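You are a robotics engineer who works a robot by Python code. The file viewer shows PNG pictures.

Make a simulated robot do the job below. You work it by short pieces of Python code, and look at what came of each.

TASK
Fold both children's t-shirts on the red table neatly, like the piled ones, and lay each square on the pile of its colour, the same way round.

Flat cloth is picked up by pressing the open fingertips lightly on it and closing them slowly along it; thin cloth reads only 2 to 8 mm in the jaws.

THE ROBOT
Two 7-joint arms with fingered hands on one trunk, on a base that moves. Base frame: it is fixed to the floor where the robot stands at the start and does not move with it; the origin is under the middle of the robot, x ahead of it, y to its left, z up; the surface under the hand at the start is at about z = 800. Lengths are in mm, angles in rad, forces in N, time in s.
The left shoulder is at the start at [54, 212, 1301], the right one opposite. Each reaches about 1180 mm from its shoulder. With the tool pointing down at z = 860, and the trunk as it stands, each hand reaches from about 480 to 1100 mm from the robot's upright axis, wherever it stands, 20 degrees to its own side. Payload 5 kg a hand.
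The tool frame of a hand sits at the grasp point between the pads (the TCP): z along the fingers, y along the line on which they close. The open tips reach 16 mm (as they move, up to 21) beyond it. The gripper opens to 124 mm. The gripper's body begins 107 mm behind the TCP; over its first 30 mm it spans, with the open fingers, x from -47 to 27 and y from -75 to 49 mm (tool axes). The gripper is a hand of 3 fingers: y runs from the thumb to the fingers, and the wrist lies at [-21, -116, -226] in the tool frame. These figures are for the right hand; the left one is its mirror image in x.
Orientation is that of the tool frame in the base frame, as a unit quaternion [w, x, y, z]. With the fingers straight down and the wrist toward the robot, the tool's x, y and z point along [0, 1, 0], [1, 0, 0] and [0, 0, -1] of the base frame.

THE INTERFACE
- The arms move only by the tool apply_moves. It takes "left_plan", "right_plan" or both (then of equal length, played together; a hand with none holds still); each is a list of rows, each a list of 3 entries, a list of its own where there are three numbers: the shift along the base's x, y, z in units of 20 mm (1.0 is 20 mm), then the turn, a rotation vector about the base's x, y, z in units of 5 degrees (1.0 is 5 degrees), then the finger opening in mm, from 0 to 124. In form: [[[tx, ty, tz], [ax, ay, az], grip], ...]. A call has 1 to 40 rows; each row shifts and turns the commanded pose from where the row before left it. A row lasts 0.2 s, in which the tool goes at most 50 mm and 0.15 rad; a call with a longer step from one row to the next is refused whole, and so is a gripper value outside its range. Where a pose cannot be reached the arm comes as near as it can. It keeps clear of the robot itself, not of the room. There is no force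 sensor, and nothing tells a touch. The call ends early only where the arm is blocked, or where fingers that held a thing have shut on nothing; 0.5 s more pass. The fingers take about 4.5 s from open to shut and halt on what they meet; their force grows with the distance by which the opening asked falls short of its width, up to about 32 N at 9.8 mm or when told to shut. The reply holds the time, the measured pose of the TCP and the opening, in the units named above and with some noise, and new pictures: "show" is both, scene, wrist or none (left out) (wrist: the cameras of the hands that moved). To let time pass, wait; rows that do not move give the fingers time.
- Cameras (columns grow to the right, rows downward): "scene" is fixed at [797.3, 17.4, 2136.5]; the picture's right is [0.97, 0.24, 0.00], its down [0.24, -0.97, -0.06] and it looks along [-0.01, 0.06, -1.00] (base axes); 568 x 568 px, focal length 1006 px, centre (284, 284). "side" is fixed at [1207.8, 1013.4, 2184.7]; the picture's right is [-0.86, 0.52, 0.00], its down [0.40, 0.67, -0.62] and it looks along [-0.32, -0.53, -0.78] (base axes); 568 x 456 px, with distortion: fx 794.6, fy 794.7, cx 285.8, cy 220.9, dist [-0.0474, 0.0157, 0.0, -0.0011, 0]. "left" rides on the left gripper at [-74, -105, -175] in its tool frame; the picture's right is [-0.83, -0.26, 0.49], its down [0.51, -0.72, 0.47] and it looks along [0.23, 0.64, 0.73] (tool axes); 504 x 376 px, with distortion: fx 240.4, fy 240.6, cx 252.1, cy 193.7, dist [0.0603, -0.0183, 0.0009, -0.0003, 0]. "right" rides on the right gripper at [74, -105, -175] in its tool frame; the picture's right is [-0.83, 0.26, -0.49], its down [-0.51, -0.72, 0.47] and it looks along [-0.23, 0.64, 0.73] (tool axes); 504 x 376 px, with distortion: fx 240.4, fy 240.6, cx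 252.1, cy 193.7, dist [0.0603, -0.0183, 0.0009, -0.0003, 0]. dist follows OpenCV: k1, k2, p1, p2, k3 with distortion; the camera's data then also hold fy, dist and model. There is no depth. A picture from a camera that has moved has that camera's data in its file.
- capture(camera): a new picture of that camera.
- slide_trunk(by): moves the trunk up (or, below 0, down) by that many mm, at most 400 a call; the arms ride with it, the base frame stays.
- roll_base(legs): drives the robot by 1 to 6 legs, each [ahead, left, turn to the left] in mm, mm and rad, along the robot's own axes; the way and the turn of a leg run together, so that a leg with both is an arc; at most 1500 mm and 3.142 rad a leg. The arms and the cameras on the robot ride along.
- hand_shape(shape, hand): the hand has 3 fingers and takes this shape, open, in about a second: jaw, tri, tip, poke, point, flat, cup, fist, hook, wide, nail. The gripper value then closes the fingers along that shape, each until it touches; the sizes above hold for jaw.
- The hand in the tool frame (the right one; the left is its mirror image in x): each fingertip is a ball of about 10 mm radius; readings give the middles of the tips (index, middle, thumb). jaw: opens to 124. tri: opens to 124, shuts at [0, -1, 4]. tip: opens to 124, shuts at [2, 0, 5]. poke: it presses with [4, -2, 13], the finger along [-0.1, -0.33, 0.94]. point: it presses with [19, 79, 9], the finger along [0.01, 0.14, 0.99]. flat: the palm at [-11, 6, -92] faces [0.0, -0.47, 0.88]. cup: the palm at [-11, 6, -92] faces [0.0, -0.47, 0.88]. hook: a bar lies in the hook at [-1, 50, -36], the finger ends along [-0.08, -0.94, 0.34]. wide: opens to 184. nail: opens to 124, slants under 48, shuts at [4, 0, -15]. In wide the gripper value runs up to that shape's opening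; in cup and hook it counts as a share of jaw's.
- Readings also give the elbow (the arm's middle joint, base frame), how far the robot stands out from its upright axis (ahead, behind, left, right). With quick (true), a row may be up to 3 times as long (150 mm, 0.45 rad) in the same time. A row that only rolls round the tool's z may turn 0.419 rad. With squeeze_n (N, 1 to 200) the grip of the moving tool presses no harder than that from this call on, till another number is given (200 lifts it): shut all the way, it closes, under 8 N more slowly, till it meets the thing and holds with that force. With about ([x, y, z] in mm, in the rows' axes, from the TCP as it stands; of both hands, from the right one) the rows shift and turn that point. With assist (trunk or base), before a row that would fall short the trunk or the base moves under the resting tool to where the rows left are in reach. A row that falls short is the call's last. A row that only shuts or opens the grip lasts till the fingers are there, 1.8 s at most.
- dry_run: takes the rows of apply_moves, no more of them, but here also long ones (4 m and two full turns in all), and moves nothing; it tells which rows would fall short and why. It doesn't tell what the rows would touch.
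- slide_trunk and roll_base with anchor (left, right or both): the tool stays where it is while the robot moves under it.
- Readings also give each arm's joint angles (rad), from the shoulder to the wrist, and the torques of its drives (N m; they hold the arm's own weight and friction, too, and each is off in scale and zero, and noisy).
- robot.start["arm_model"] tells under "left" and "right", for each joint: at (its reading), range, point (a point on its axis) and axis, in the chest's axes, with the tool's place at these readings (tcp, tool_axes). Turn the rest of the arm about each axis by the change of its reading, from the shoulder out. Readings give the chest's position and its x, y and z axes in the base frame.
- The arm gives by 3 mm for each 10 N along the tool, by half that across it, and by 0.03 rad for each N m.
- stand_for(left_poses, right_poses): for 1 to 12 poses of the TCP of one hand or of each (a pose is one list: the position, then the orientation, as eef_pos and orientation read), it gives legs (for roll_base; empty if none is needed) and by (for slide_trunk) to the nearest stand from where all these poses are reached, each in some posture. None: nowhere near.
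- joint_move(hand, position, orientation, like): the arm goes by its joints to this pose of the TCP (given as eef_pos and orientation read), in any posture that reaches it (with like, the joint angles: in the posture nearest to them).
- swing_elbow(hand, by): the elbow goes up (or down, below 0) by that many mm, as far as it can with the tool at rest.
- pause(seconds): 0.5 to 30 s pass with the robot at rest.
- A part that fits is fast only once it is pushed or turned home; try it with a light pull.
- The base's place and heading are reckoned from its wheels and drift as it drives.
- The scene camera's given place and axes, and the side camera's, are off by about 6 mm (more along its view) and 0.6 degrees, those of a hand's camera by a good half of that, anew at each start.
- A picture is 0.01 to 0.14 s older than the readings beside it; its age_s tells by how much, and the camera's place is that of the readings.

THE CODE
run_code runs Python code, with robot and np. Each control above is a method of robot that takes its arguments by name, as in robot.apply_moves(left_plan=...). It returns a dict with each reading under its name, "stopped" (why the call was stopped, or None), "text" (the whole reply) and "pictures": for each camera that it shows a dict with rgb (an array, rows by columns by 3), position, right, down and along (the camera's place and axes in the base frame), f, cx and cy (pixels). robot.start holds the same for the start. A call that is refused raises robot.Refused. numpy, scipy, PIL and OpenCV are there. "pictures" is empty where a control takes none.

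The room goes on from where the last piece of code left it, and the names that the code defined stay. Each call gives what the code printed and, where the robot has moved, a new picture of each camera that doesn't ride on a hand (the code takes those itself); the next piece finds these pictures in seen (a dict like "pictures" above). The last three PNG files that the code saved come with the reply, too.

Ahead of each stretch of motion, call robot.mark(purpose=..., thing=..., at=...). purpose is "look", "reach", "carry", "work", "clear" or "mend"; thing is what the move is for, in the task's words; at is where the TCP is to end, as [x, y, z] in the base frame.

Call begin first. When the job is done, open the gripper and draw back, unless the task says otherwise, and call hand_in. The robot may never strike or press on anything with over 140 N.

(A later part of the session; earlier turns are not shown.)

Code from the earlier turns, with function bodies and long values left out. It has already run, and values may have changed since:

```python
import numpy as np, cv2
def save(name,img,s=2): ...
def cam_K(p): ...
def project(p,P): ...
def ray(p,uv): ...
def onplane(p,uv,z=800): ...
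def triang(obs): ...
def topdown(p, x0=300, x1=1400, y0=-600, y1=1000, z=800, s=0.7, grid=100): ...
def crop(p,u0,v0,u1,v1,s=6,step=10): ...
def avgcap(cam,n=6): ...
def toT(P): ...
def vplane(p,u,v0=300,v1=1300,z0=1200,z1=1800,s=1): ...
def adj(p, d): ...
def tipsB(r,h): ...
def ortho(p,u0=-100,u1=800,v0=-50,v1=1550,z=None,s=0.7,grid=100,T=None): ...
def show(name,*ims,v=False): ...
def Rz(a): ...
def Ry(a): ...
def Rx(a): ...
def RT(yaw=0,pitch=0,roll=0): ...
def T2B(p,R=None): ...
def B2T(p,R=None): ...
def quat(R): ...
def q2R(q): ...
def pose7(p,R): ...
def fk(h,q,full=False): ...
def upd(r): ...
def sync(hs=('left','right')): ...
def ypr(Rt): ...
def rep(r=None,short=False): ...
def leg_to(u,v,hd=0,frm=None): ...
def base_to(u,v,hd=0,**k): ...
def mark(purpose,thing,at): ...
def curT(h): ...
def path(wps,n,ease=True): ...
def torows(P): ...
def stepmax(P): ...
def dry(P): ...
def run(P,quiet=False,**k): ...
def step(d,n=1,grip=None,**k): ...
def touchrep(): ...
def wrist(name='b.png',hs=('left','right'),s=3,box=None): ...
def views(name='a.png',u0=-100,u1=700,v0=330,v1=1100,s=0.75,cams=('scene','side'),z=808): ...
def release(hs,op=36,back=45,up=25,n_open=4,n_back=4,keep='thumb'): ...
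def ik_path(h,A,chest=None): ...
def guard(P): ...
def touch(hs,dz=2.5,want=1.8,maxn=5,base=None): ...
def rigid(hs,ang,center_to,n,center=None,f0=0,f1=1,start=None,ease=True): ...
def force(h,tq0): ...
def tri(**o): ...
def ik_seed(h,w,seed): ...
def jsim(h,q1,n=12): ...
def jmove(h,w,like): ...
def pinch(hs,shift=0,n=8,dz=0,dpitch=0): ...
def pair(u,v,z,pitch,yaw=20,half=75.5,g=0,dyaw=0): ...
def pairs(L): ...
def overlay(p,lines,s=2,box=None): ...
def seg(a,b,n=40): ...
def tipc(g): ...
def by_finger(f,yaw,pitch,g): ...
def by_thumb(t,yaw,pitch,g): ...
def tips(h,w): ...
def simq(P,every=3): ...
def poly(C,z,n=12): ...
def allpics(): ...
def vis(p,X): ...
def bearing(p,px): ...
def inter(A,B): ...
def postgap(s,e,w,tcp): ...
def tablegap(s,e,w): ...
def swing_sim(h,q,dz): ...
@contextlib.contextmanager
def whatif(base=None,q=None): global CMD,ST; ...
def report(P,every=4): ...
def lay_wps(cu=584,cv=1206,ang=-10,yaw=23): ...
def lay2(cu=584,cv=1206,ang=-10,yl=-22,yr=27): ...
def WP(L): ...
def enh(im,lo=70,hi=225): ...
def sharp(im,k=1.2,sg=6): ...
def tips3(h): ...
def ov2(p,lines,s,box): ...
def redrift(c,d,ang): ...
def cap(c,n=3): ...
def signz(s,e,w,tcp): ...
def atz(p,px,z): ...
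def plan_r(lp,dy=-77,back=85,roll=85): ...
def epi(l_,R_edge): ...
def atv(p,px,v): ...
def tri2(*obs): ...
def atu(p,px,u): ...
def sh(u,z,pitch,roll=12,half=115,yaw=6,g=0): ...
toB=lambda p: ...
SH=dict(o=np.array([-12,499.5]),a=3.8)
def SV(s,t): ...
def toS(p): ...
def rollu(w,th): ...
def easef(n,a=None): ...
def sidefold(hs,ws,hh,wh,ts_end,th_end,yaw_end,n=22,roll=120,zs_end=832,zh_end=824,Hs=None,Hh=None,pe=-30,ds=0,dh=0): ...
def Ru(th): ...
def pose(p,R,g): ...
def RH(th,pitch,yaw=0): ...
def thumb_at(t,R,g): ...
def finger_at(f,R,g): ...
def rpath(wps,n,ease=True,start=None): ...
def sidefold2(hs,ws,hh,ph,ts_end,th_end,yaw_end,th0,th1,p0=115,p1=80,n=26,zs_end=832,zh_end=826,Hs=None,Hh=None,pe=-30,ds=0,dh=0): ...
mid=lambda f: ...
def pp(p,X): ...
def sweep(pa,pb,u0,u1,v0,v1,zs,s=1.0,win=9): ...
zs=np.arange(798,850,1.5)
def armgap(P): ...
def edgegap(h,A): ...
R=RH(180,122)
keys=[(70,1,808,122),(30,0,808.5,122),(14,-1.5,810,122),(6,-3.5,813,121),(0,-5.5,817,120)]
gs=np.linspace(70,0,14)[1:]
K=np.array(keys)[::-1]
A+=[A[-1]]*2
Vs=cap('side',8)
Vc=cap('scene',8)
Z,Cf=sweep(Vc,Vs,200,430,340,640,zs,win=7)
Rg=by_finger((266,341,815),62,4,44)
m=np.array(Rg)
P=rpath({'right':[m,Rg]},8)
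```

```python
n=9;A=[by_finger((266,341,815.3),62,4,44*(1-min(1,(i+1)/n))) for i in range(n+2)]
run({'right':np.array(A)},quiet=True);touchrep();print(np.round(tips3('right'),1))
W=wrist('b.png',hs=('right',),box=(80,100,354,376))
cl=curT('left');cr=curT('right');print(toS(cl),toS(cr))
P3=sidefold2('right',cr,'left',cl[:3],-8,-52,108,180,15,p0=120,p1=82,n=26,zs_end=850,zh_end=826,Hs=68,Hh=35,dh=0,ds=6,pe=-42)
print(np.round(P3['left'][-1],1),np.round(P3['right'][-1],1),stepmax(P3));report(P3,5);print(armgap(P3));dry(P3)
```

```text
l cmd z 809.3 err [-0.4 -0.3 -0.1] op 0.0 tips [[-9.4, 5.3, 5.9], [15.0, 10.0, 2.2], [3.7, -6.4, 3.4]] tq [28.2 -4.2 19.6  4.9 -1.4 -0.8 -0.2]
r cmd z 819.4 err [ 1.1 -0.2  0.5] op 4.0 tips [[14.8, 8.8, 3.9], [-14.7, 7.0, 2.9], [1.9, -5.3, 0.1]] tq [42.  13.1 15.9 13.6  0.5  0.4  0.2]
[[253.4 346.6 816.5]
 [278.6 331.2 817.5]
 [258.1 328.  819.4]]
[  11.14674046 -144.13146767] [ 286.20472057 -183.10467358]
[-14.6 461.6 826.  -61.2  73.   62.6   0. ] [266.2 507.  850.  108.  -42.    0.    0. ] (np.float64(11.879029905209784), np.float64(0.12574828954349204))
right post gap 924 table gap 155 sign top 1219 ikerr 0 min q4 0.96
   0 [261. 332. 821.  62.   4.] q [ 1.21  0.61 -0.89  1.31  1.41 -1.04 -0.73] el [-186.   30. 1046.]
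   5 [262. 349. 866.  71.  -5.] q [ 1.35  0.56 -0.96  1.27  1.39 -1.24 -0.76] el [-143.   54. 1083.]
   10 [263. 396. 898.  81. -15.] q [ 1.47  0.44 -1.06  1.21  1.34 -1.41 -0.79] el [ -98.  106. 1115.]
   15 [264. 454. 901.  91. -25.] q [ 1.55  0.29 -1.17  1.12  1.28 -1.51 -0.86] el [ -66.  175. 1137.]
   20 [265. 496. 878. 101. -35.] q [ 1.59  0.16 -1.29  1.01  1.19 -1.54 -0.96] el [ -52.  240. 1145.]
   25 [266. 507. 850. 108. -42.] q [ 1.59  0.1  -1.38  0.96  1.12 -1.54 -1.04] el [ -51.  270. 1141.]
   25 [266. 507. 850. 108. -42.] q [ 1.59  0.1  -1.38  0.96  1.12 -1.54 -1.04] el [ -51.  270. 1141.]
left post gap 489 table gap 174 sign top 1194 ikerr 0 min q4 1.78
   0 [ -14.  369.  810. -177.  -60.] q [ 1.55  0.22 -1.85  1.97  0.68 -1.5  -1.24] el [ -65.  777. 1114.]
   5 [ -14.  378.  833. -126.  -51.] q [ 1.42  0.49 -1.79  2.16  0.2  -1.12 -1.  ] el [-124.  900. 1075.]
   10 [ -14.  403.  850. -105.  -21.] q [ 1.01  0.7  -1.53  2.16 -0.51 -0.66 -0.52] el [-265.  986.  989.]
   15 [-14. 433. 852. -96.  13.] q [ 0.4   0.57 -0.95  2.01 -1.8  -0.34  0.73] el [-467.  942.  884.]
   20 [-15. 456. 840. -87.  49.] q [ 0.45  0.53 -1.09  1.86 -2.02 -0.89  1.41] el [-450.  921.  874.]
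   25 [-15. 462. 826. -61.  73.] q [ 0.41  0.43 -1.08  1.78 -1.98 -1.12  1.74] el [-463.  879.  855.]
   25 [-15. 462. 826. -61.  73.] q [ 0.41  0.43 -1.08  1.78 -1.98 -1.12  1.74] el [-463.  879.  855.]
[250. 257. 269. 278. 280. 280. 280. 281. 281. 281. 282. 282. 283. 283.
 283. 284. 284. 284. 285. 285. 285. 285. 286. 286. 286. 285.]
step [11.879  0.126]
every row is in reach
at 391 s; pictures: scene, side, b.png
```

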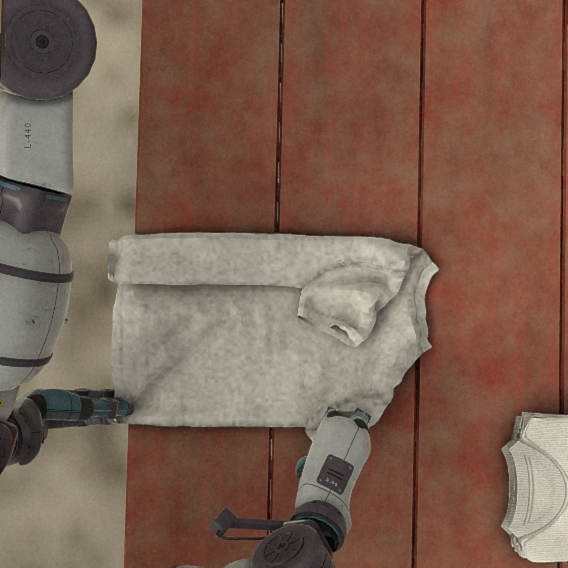

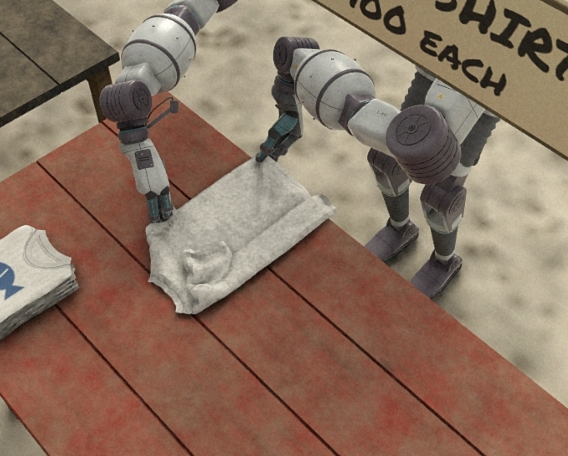

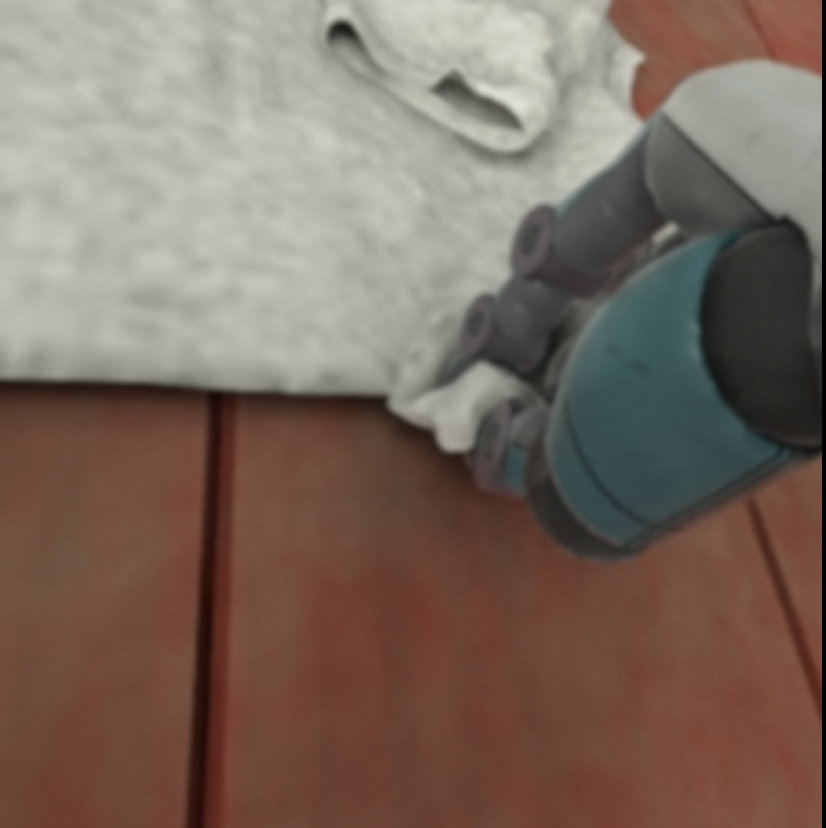

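```python
P3=sidefold2('right',cr,'left',cl[:3],-3,-38,108,180,15,p0=120,p1=82,n=26,zs_end=850,zh_end=826,Hs=70,Hh=40,dh=0,ds=6,pe=-42)
mark('work','right side of the white t-shirt',P3['right'][-1][:3])
run({h:P3[h][:12] for h in P3})
W=wrist('b.png',box=(0,0,504,376),s=1.9);V=views('a.png',-100,480,230,700,s=1.8)
```

```text
left [-13.3 415.2 856.1] ypr [-102.6  -14.4   86.9] err [ 1.1 -0.2 -0.5] open 0.0 elbow [-304.  995.  972.] q [ 0.89  0.72 -1.42  2.15 -0.69 -0.57 -0.37]
right [263.8 410.8 901.4] ypr [ 83.  -17.2   0. ] err [ 0.3  0.8 -1.4] open 0.3 elbow [ -89.  121. 1122.] q [ 1.49  0.41 -1.09  1.19  1.33 -1.43 -0.8 ]
base [-557.3  496.3] -0.3 chest [-521.  495. 1309.] t 394.9
at 395 s; pictures: scene, side, b.png, a.png
```

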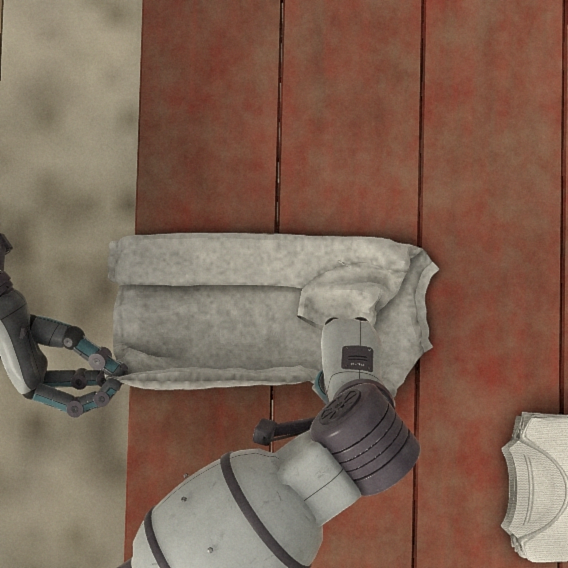

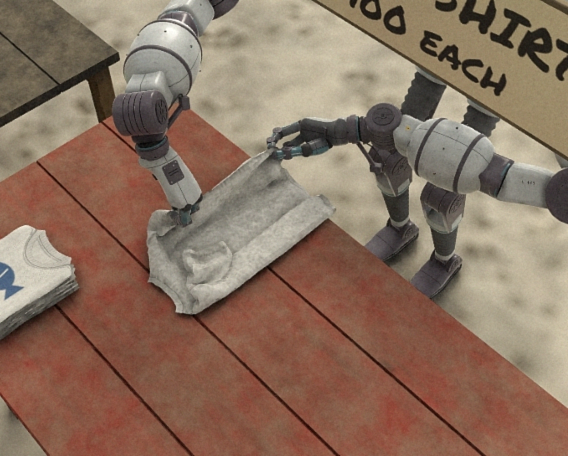

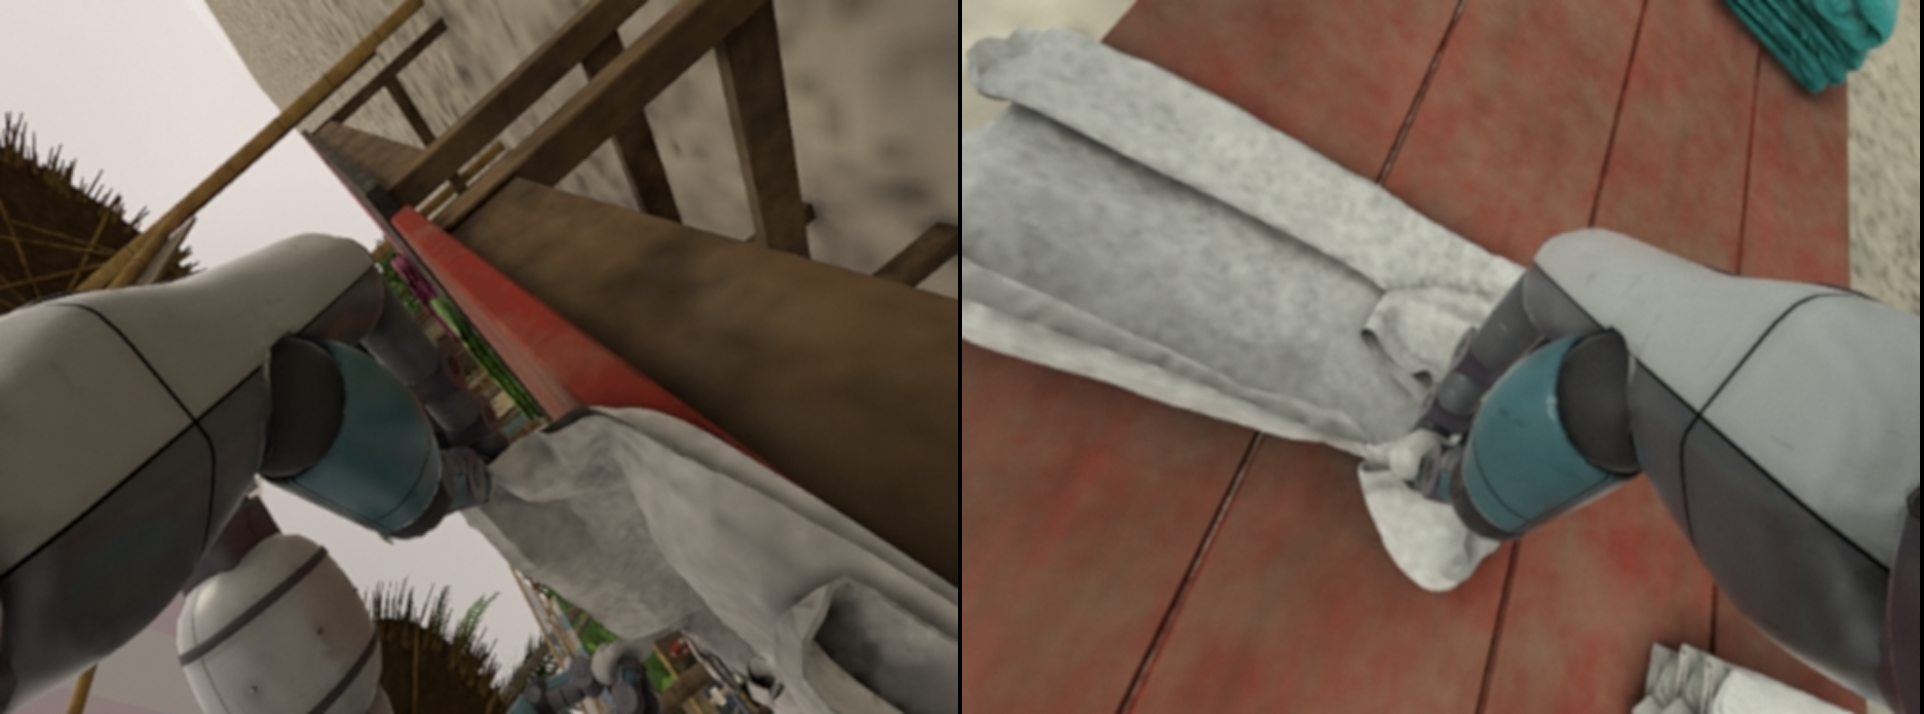

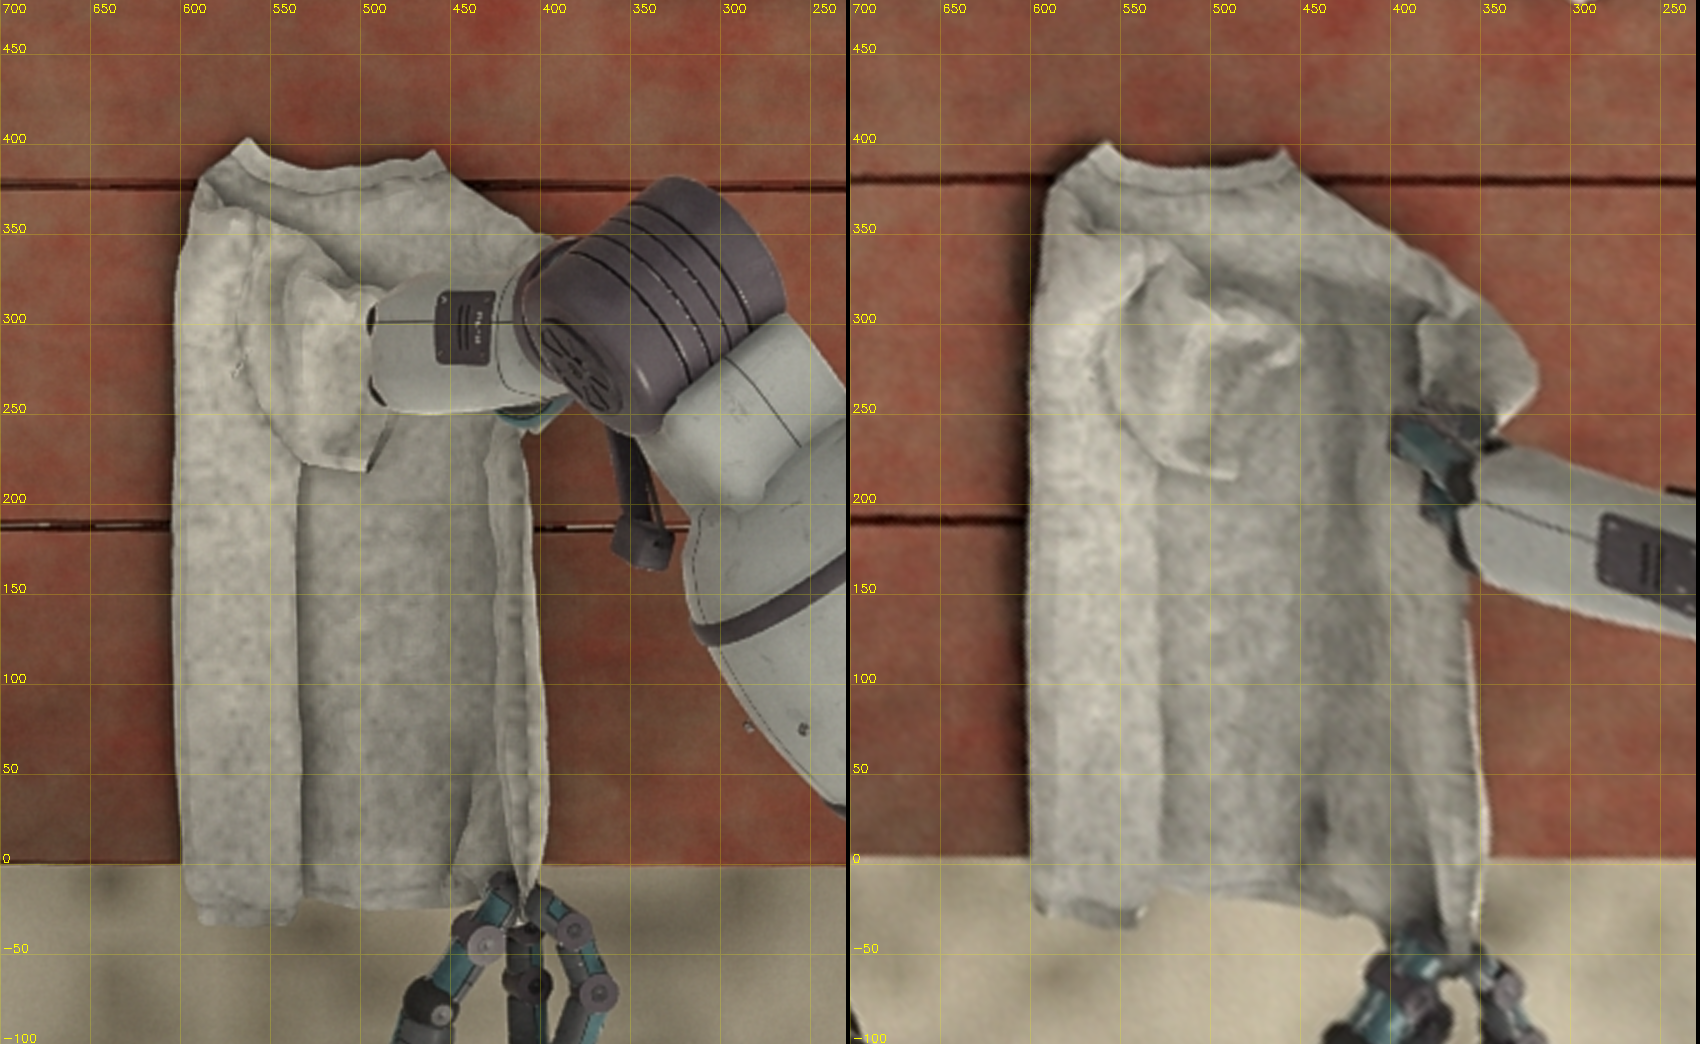

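```python
run({h:P3[h][12:] for h in P3})
W=wrist('b.png',box=(0,0,504,376),s=1.9);V=views('a.png',-100,480,300,700,s=2)
```

```text
left [-13.4 475.7 825.5] ypr [-60.5  73.   62.1] err [ 1.3  0.2 -0.5] open 0.0 elbow [-456.  894.  861.] q [ 0.43  0.47 -1.1   1.79 -1.95 -1.14  1.74]
right [267.4 512.1 849.2] ypr [108.1 -42.1  -0.2] err [ 1.2  0.1 -0.8] open 0.2 elbow [ -50.  275. 1142.] q [ 1.59  0.09 -1.38  0.95  1.12 -1.53 -1.04]
base [-557.3  496.3] -0.3 chest [-521.  496. 1308.] t 398.4
at 398 s; pictures: scene, side, b.png, a.png
```

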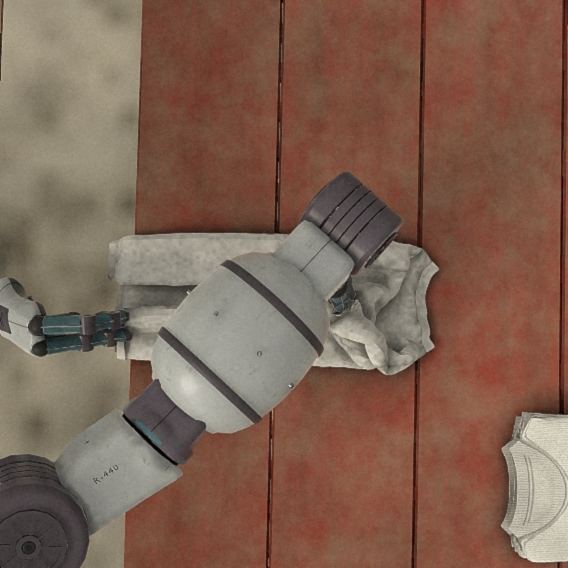

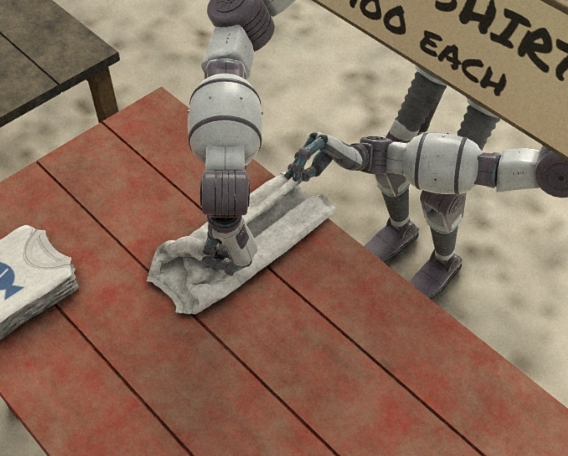

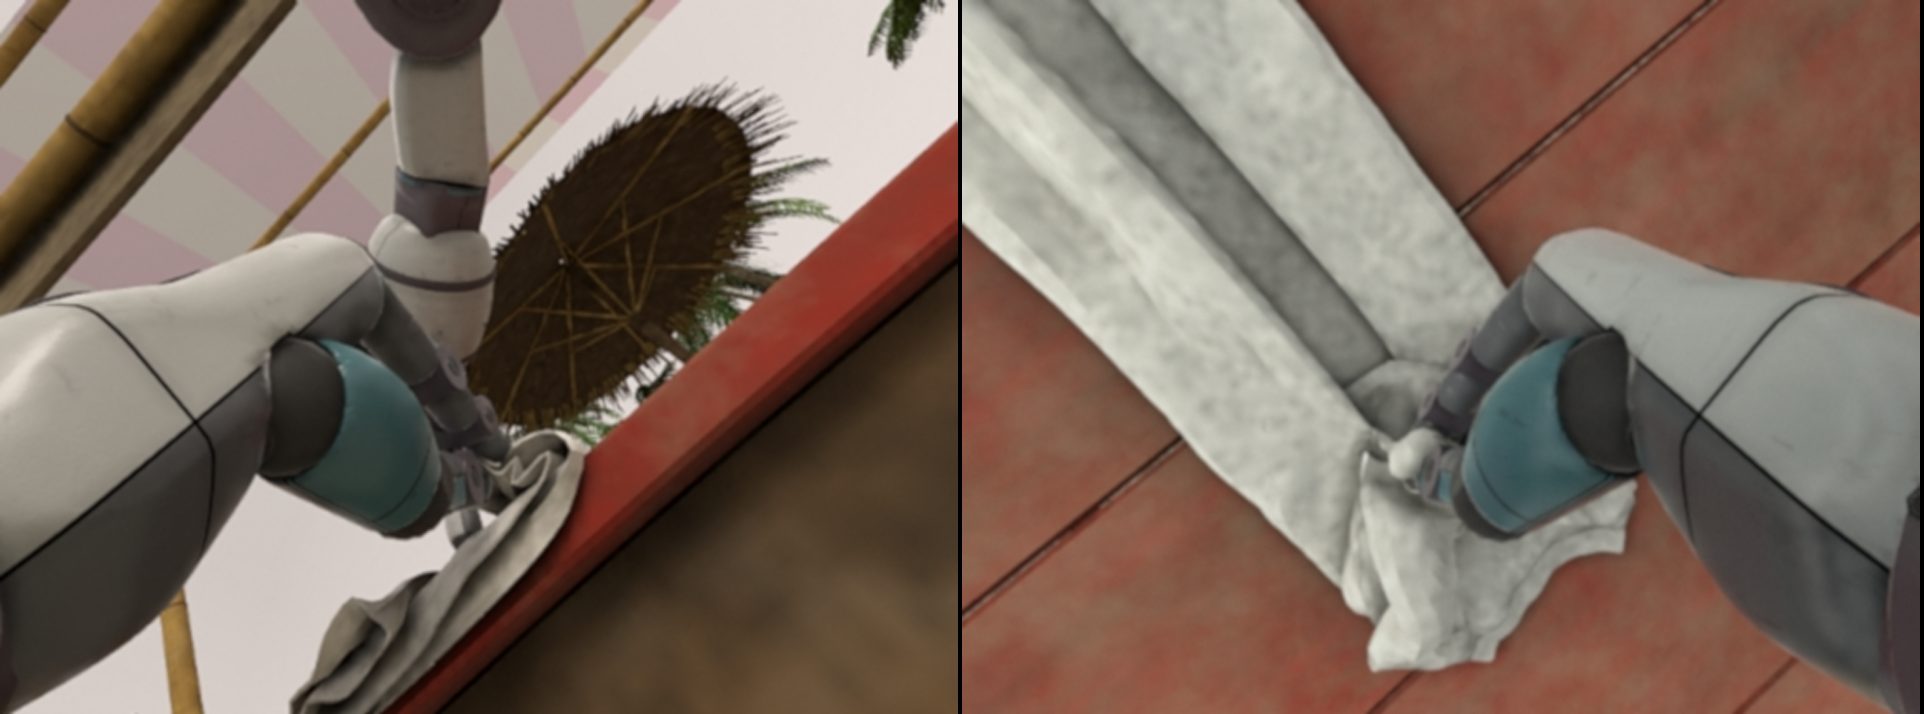

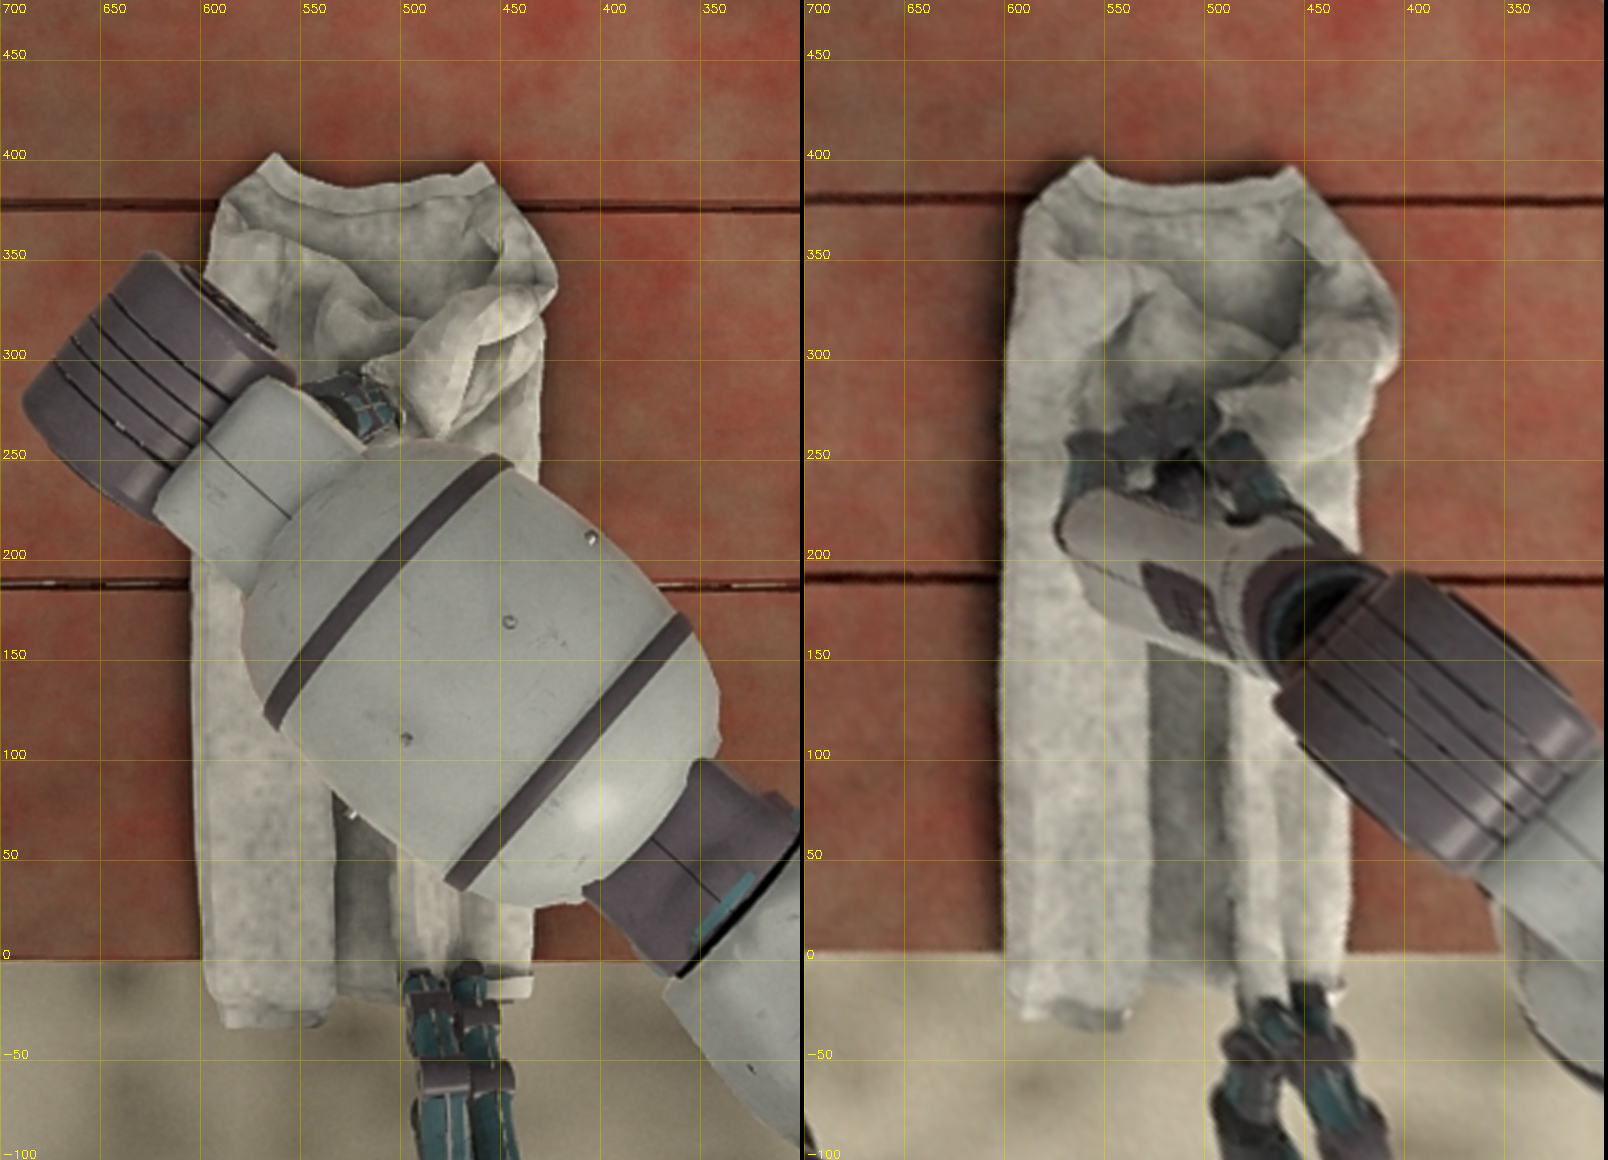

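```python
cl=curT('left');cr=curT('right')
f0=tips('right',cr)[:2].mean(0)+[0,-3,-3];print(f0)
d=np.array([np.cos(np.radians(108)),np.sin(np.radians(108)),0])
A=[by_finger(f0+d*x+[0,0,z],108,-42,g) for x,z,g in [(-1,2,0),(-1,0,0),(0,0,7),(1,0,14),(3,0,20),(7,0,24),(16,0,24),(26,4,24),(34,16,24),(38,32,26),(38,44,28),(38,48,30)]]
R=RT(*cl[3:6]);t0=tips('left',cl)[2]+[-2,-11,0]
B=[thumb_at(t0+np.array([x,y,z]),R,g) for x,y,z,g in [(1,6,0,0),(0,0,0,0),(0,0,0,7),(0,0,0,14),(0,0,0,20),(-2,0,0,25),(-8,0,0,28),(-18,0,0,30),(-32,0,0,32),(-46,2,2,34),(-56,6,8,36),(-60,10,14,38)]]
P={'right':np.array(A),'left':np.array(B)};print(stepmax(P));report(P,0)
mark('clear','right side of the white t-shirt',A[-1][:3])
if guard(P) and dry(P):
    run(P)
    W=wrist('b.png',box=(0,0,504,376),s=1.9);V=views('a.png',-100,480,300,700,s=2)
```

```text
[268.5  514.25 836.8 ]
(np.float64(16.984316907066514), np.float64(1.8738352388578274e-16))
right post gap 893 table gap 222 sign top 1246 ikerr 0 min q4 0.94
left post gap 655 table gap 200 sign top 911 ikerr 0 min q4 1.78
 guard right top under sign 1246 elbow end [ -43.  283. 1167.] min elbow z 1142 ik err 0
 guard left top under sign 911 elbow end [-491.  908.  865.] min elbow z 858 ik err 0
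step [16.984  0.   ]
every row is in reach
left [-72.7 469.5 857.4] ypr [-60.6  73.   62.1] err [ 1.3 -0.2 -0.8] open 35.2 elbow [-492.  907.  865.] q [ 0.35  0.5  -1.13  1.92 -1.97 -1.15  1.65]
right [262.2 535.8 904.1] ypr [108.1 -42.1  -0.2] err [ 0.7  0.  -1. ] open 29.1 elbow [ -43.  283. 1163.] q [ 1.63  0.07 -1.35  1.    1.13 -1.61 -1.  ]
base [-557.3  496.3] -0.3 chest [-521.  496. 1308.] t 401.3
at 401 s; pictures: scene, side, b.png, a.png
```

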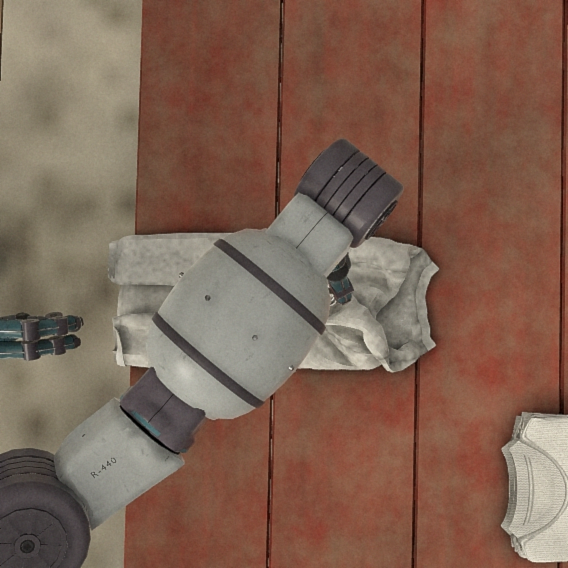

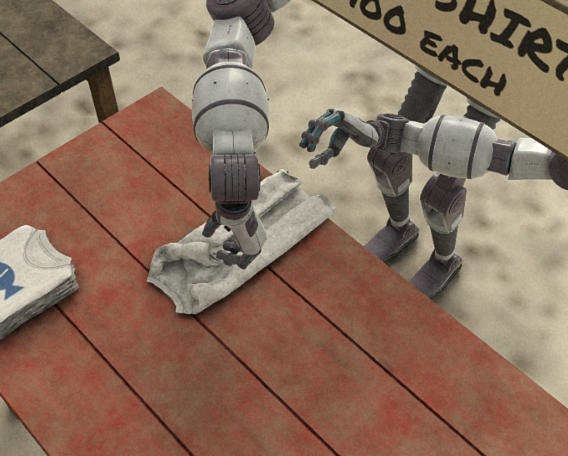

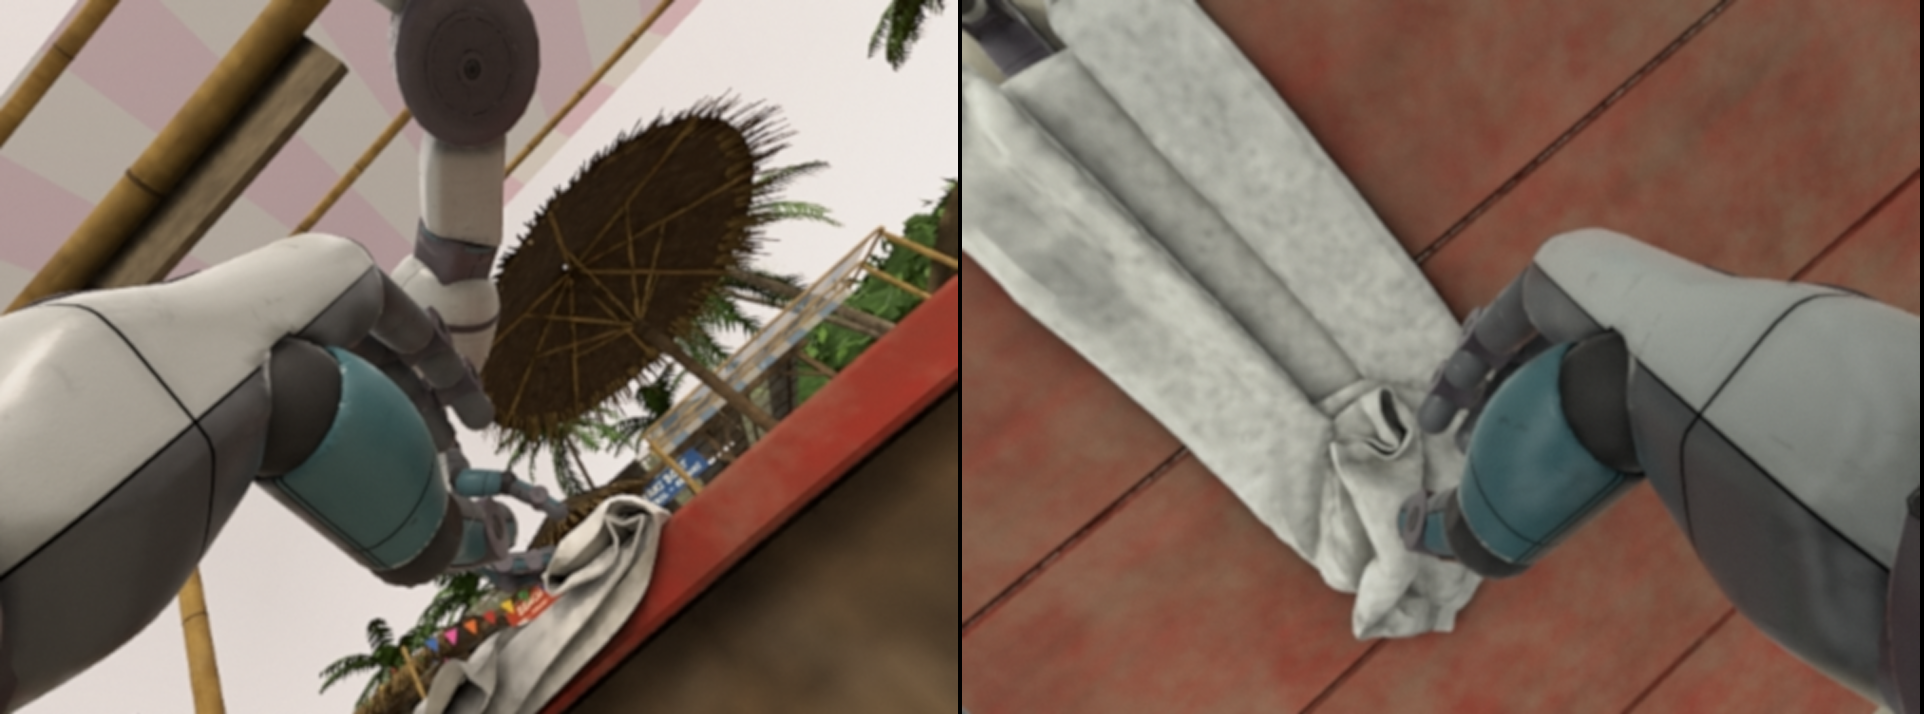

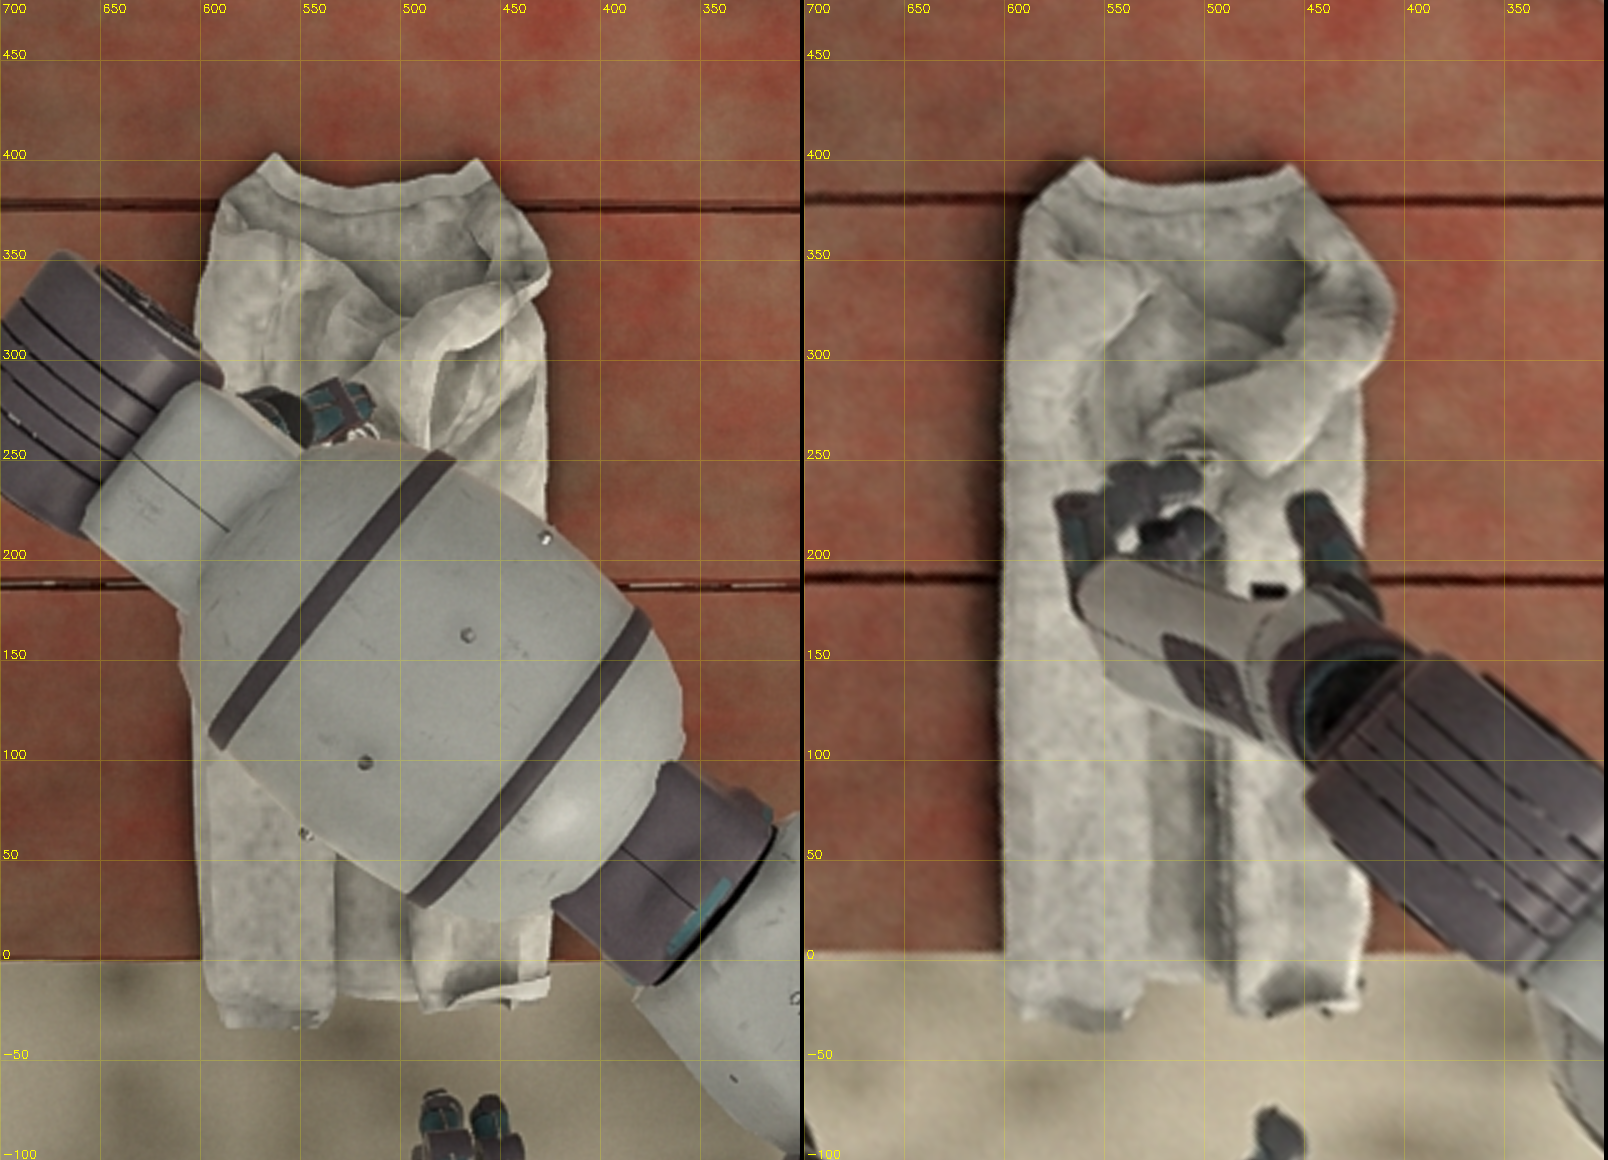

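```python
W={'right':cap('right',8),'left':cap('left',5)};V={'scene':cap('scene',8),'side':cap('side',8)}
show('a.png',crop(enh(sharp(W['right']['rgb'],0.8),40,240),160,180,290,350,s=6),crop(enh(sharp(V['scene']['rgb'],0.8),40,240),315,260,445,385,s=8))
show('b.png',crop(enh(sharp(V['side']['rgb'],0.8),40,240),140,225,240,320,s=9),crop(enh(W['left']['rgb'],10,200),200,230,380,376,s=5.5))
```

```text
at 401 s; pictures: a.png, b.png
```

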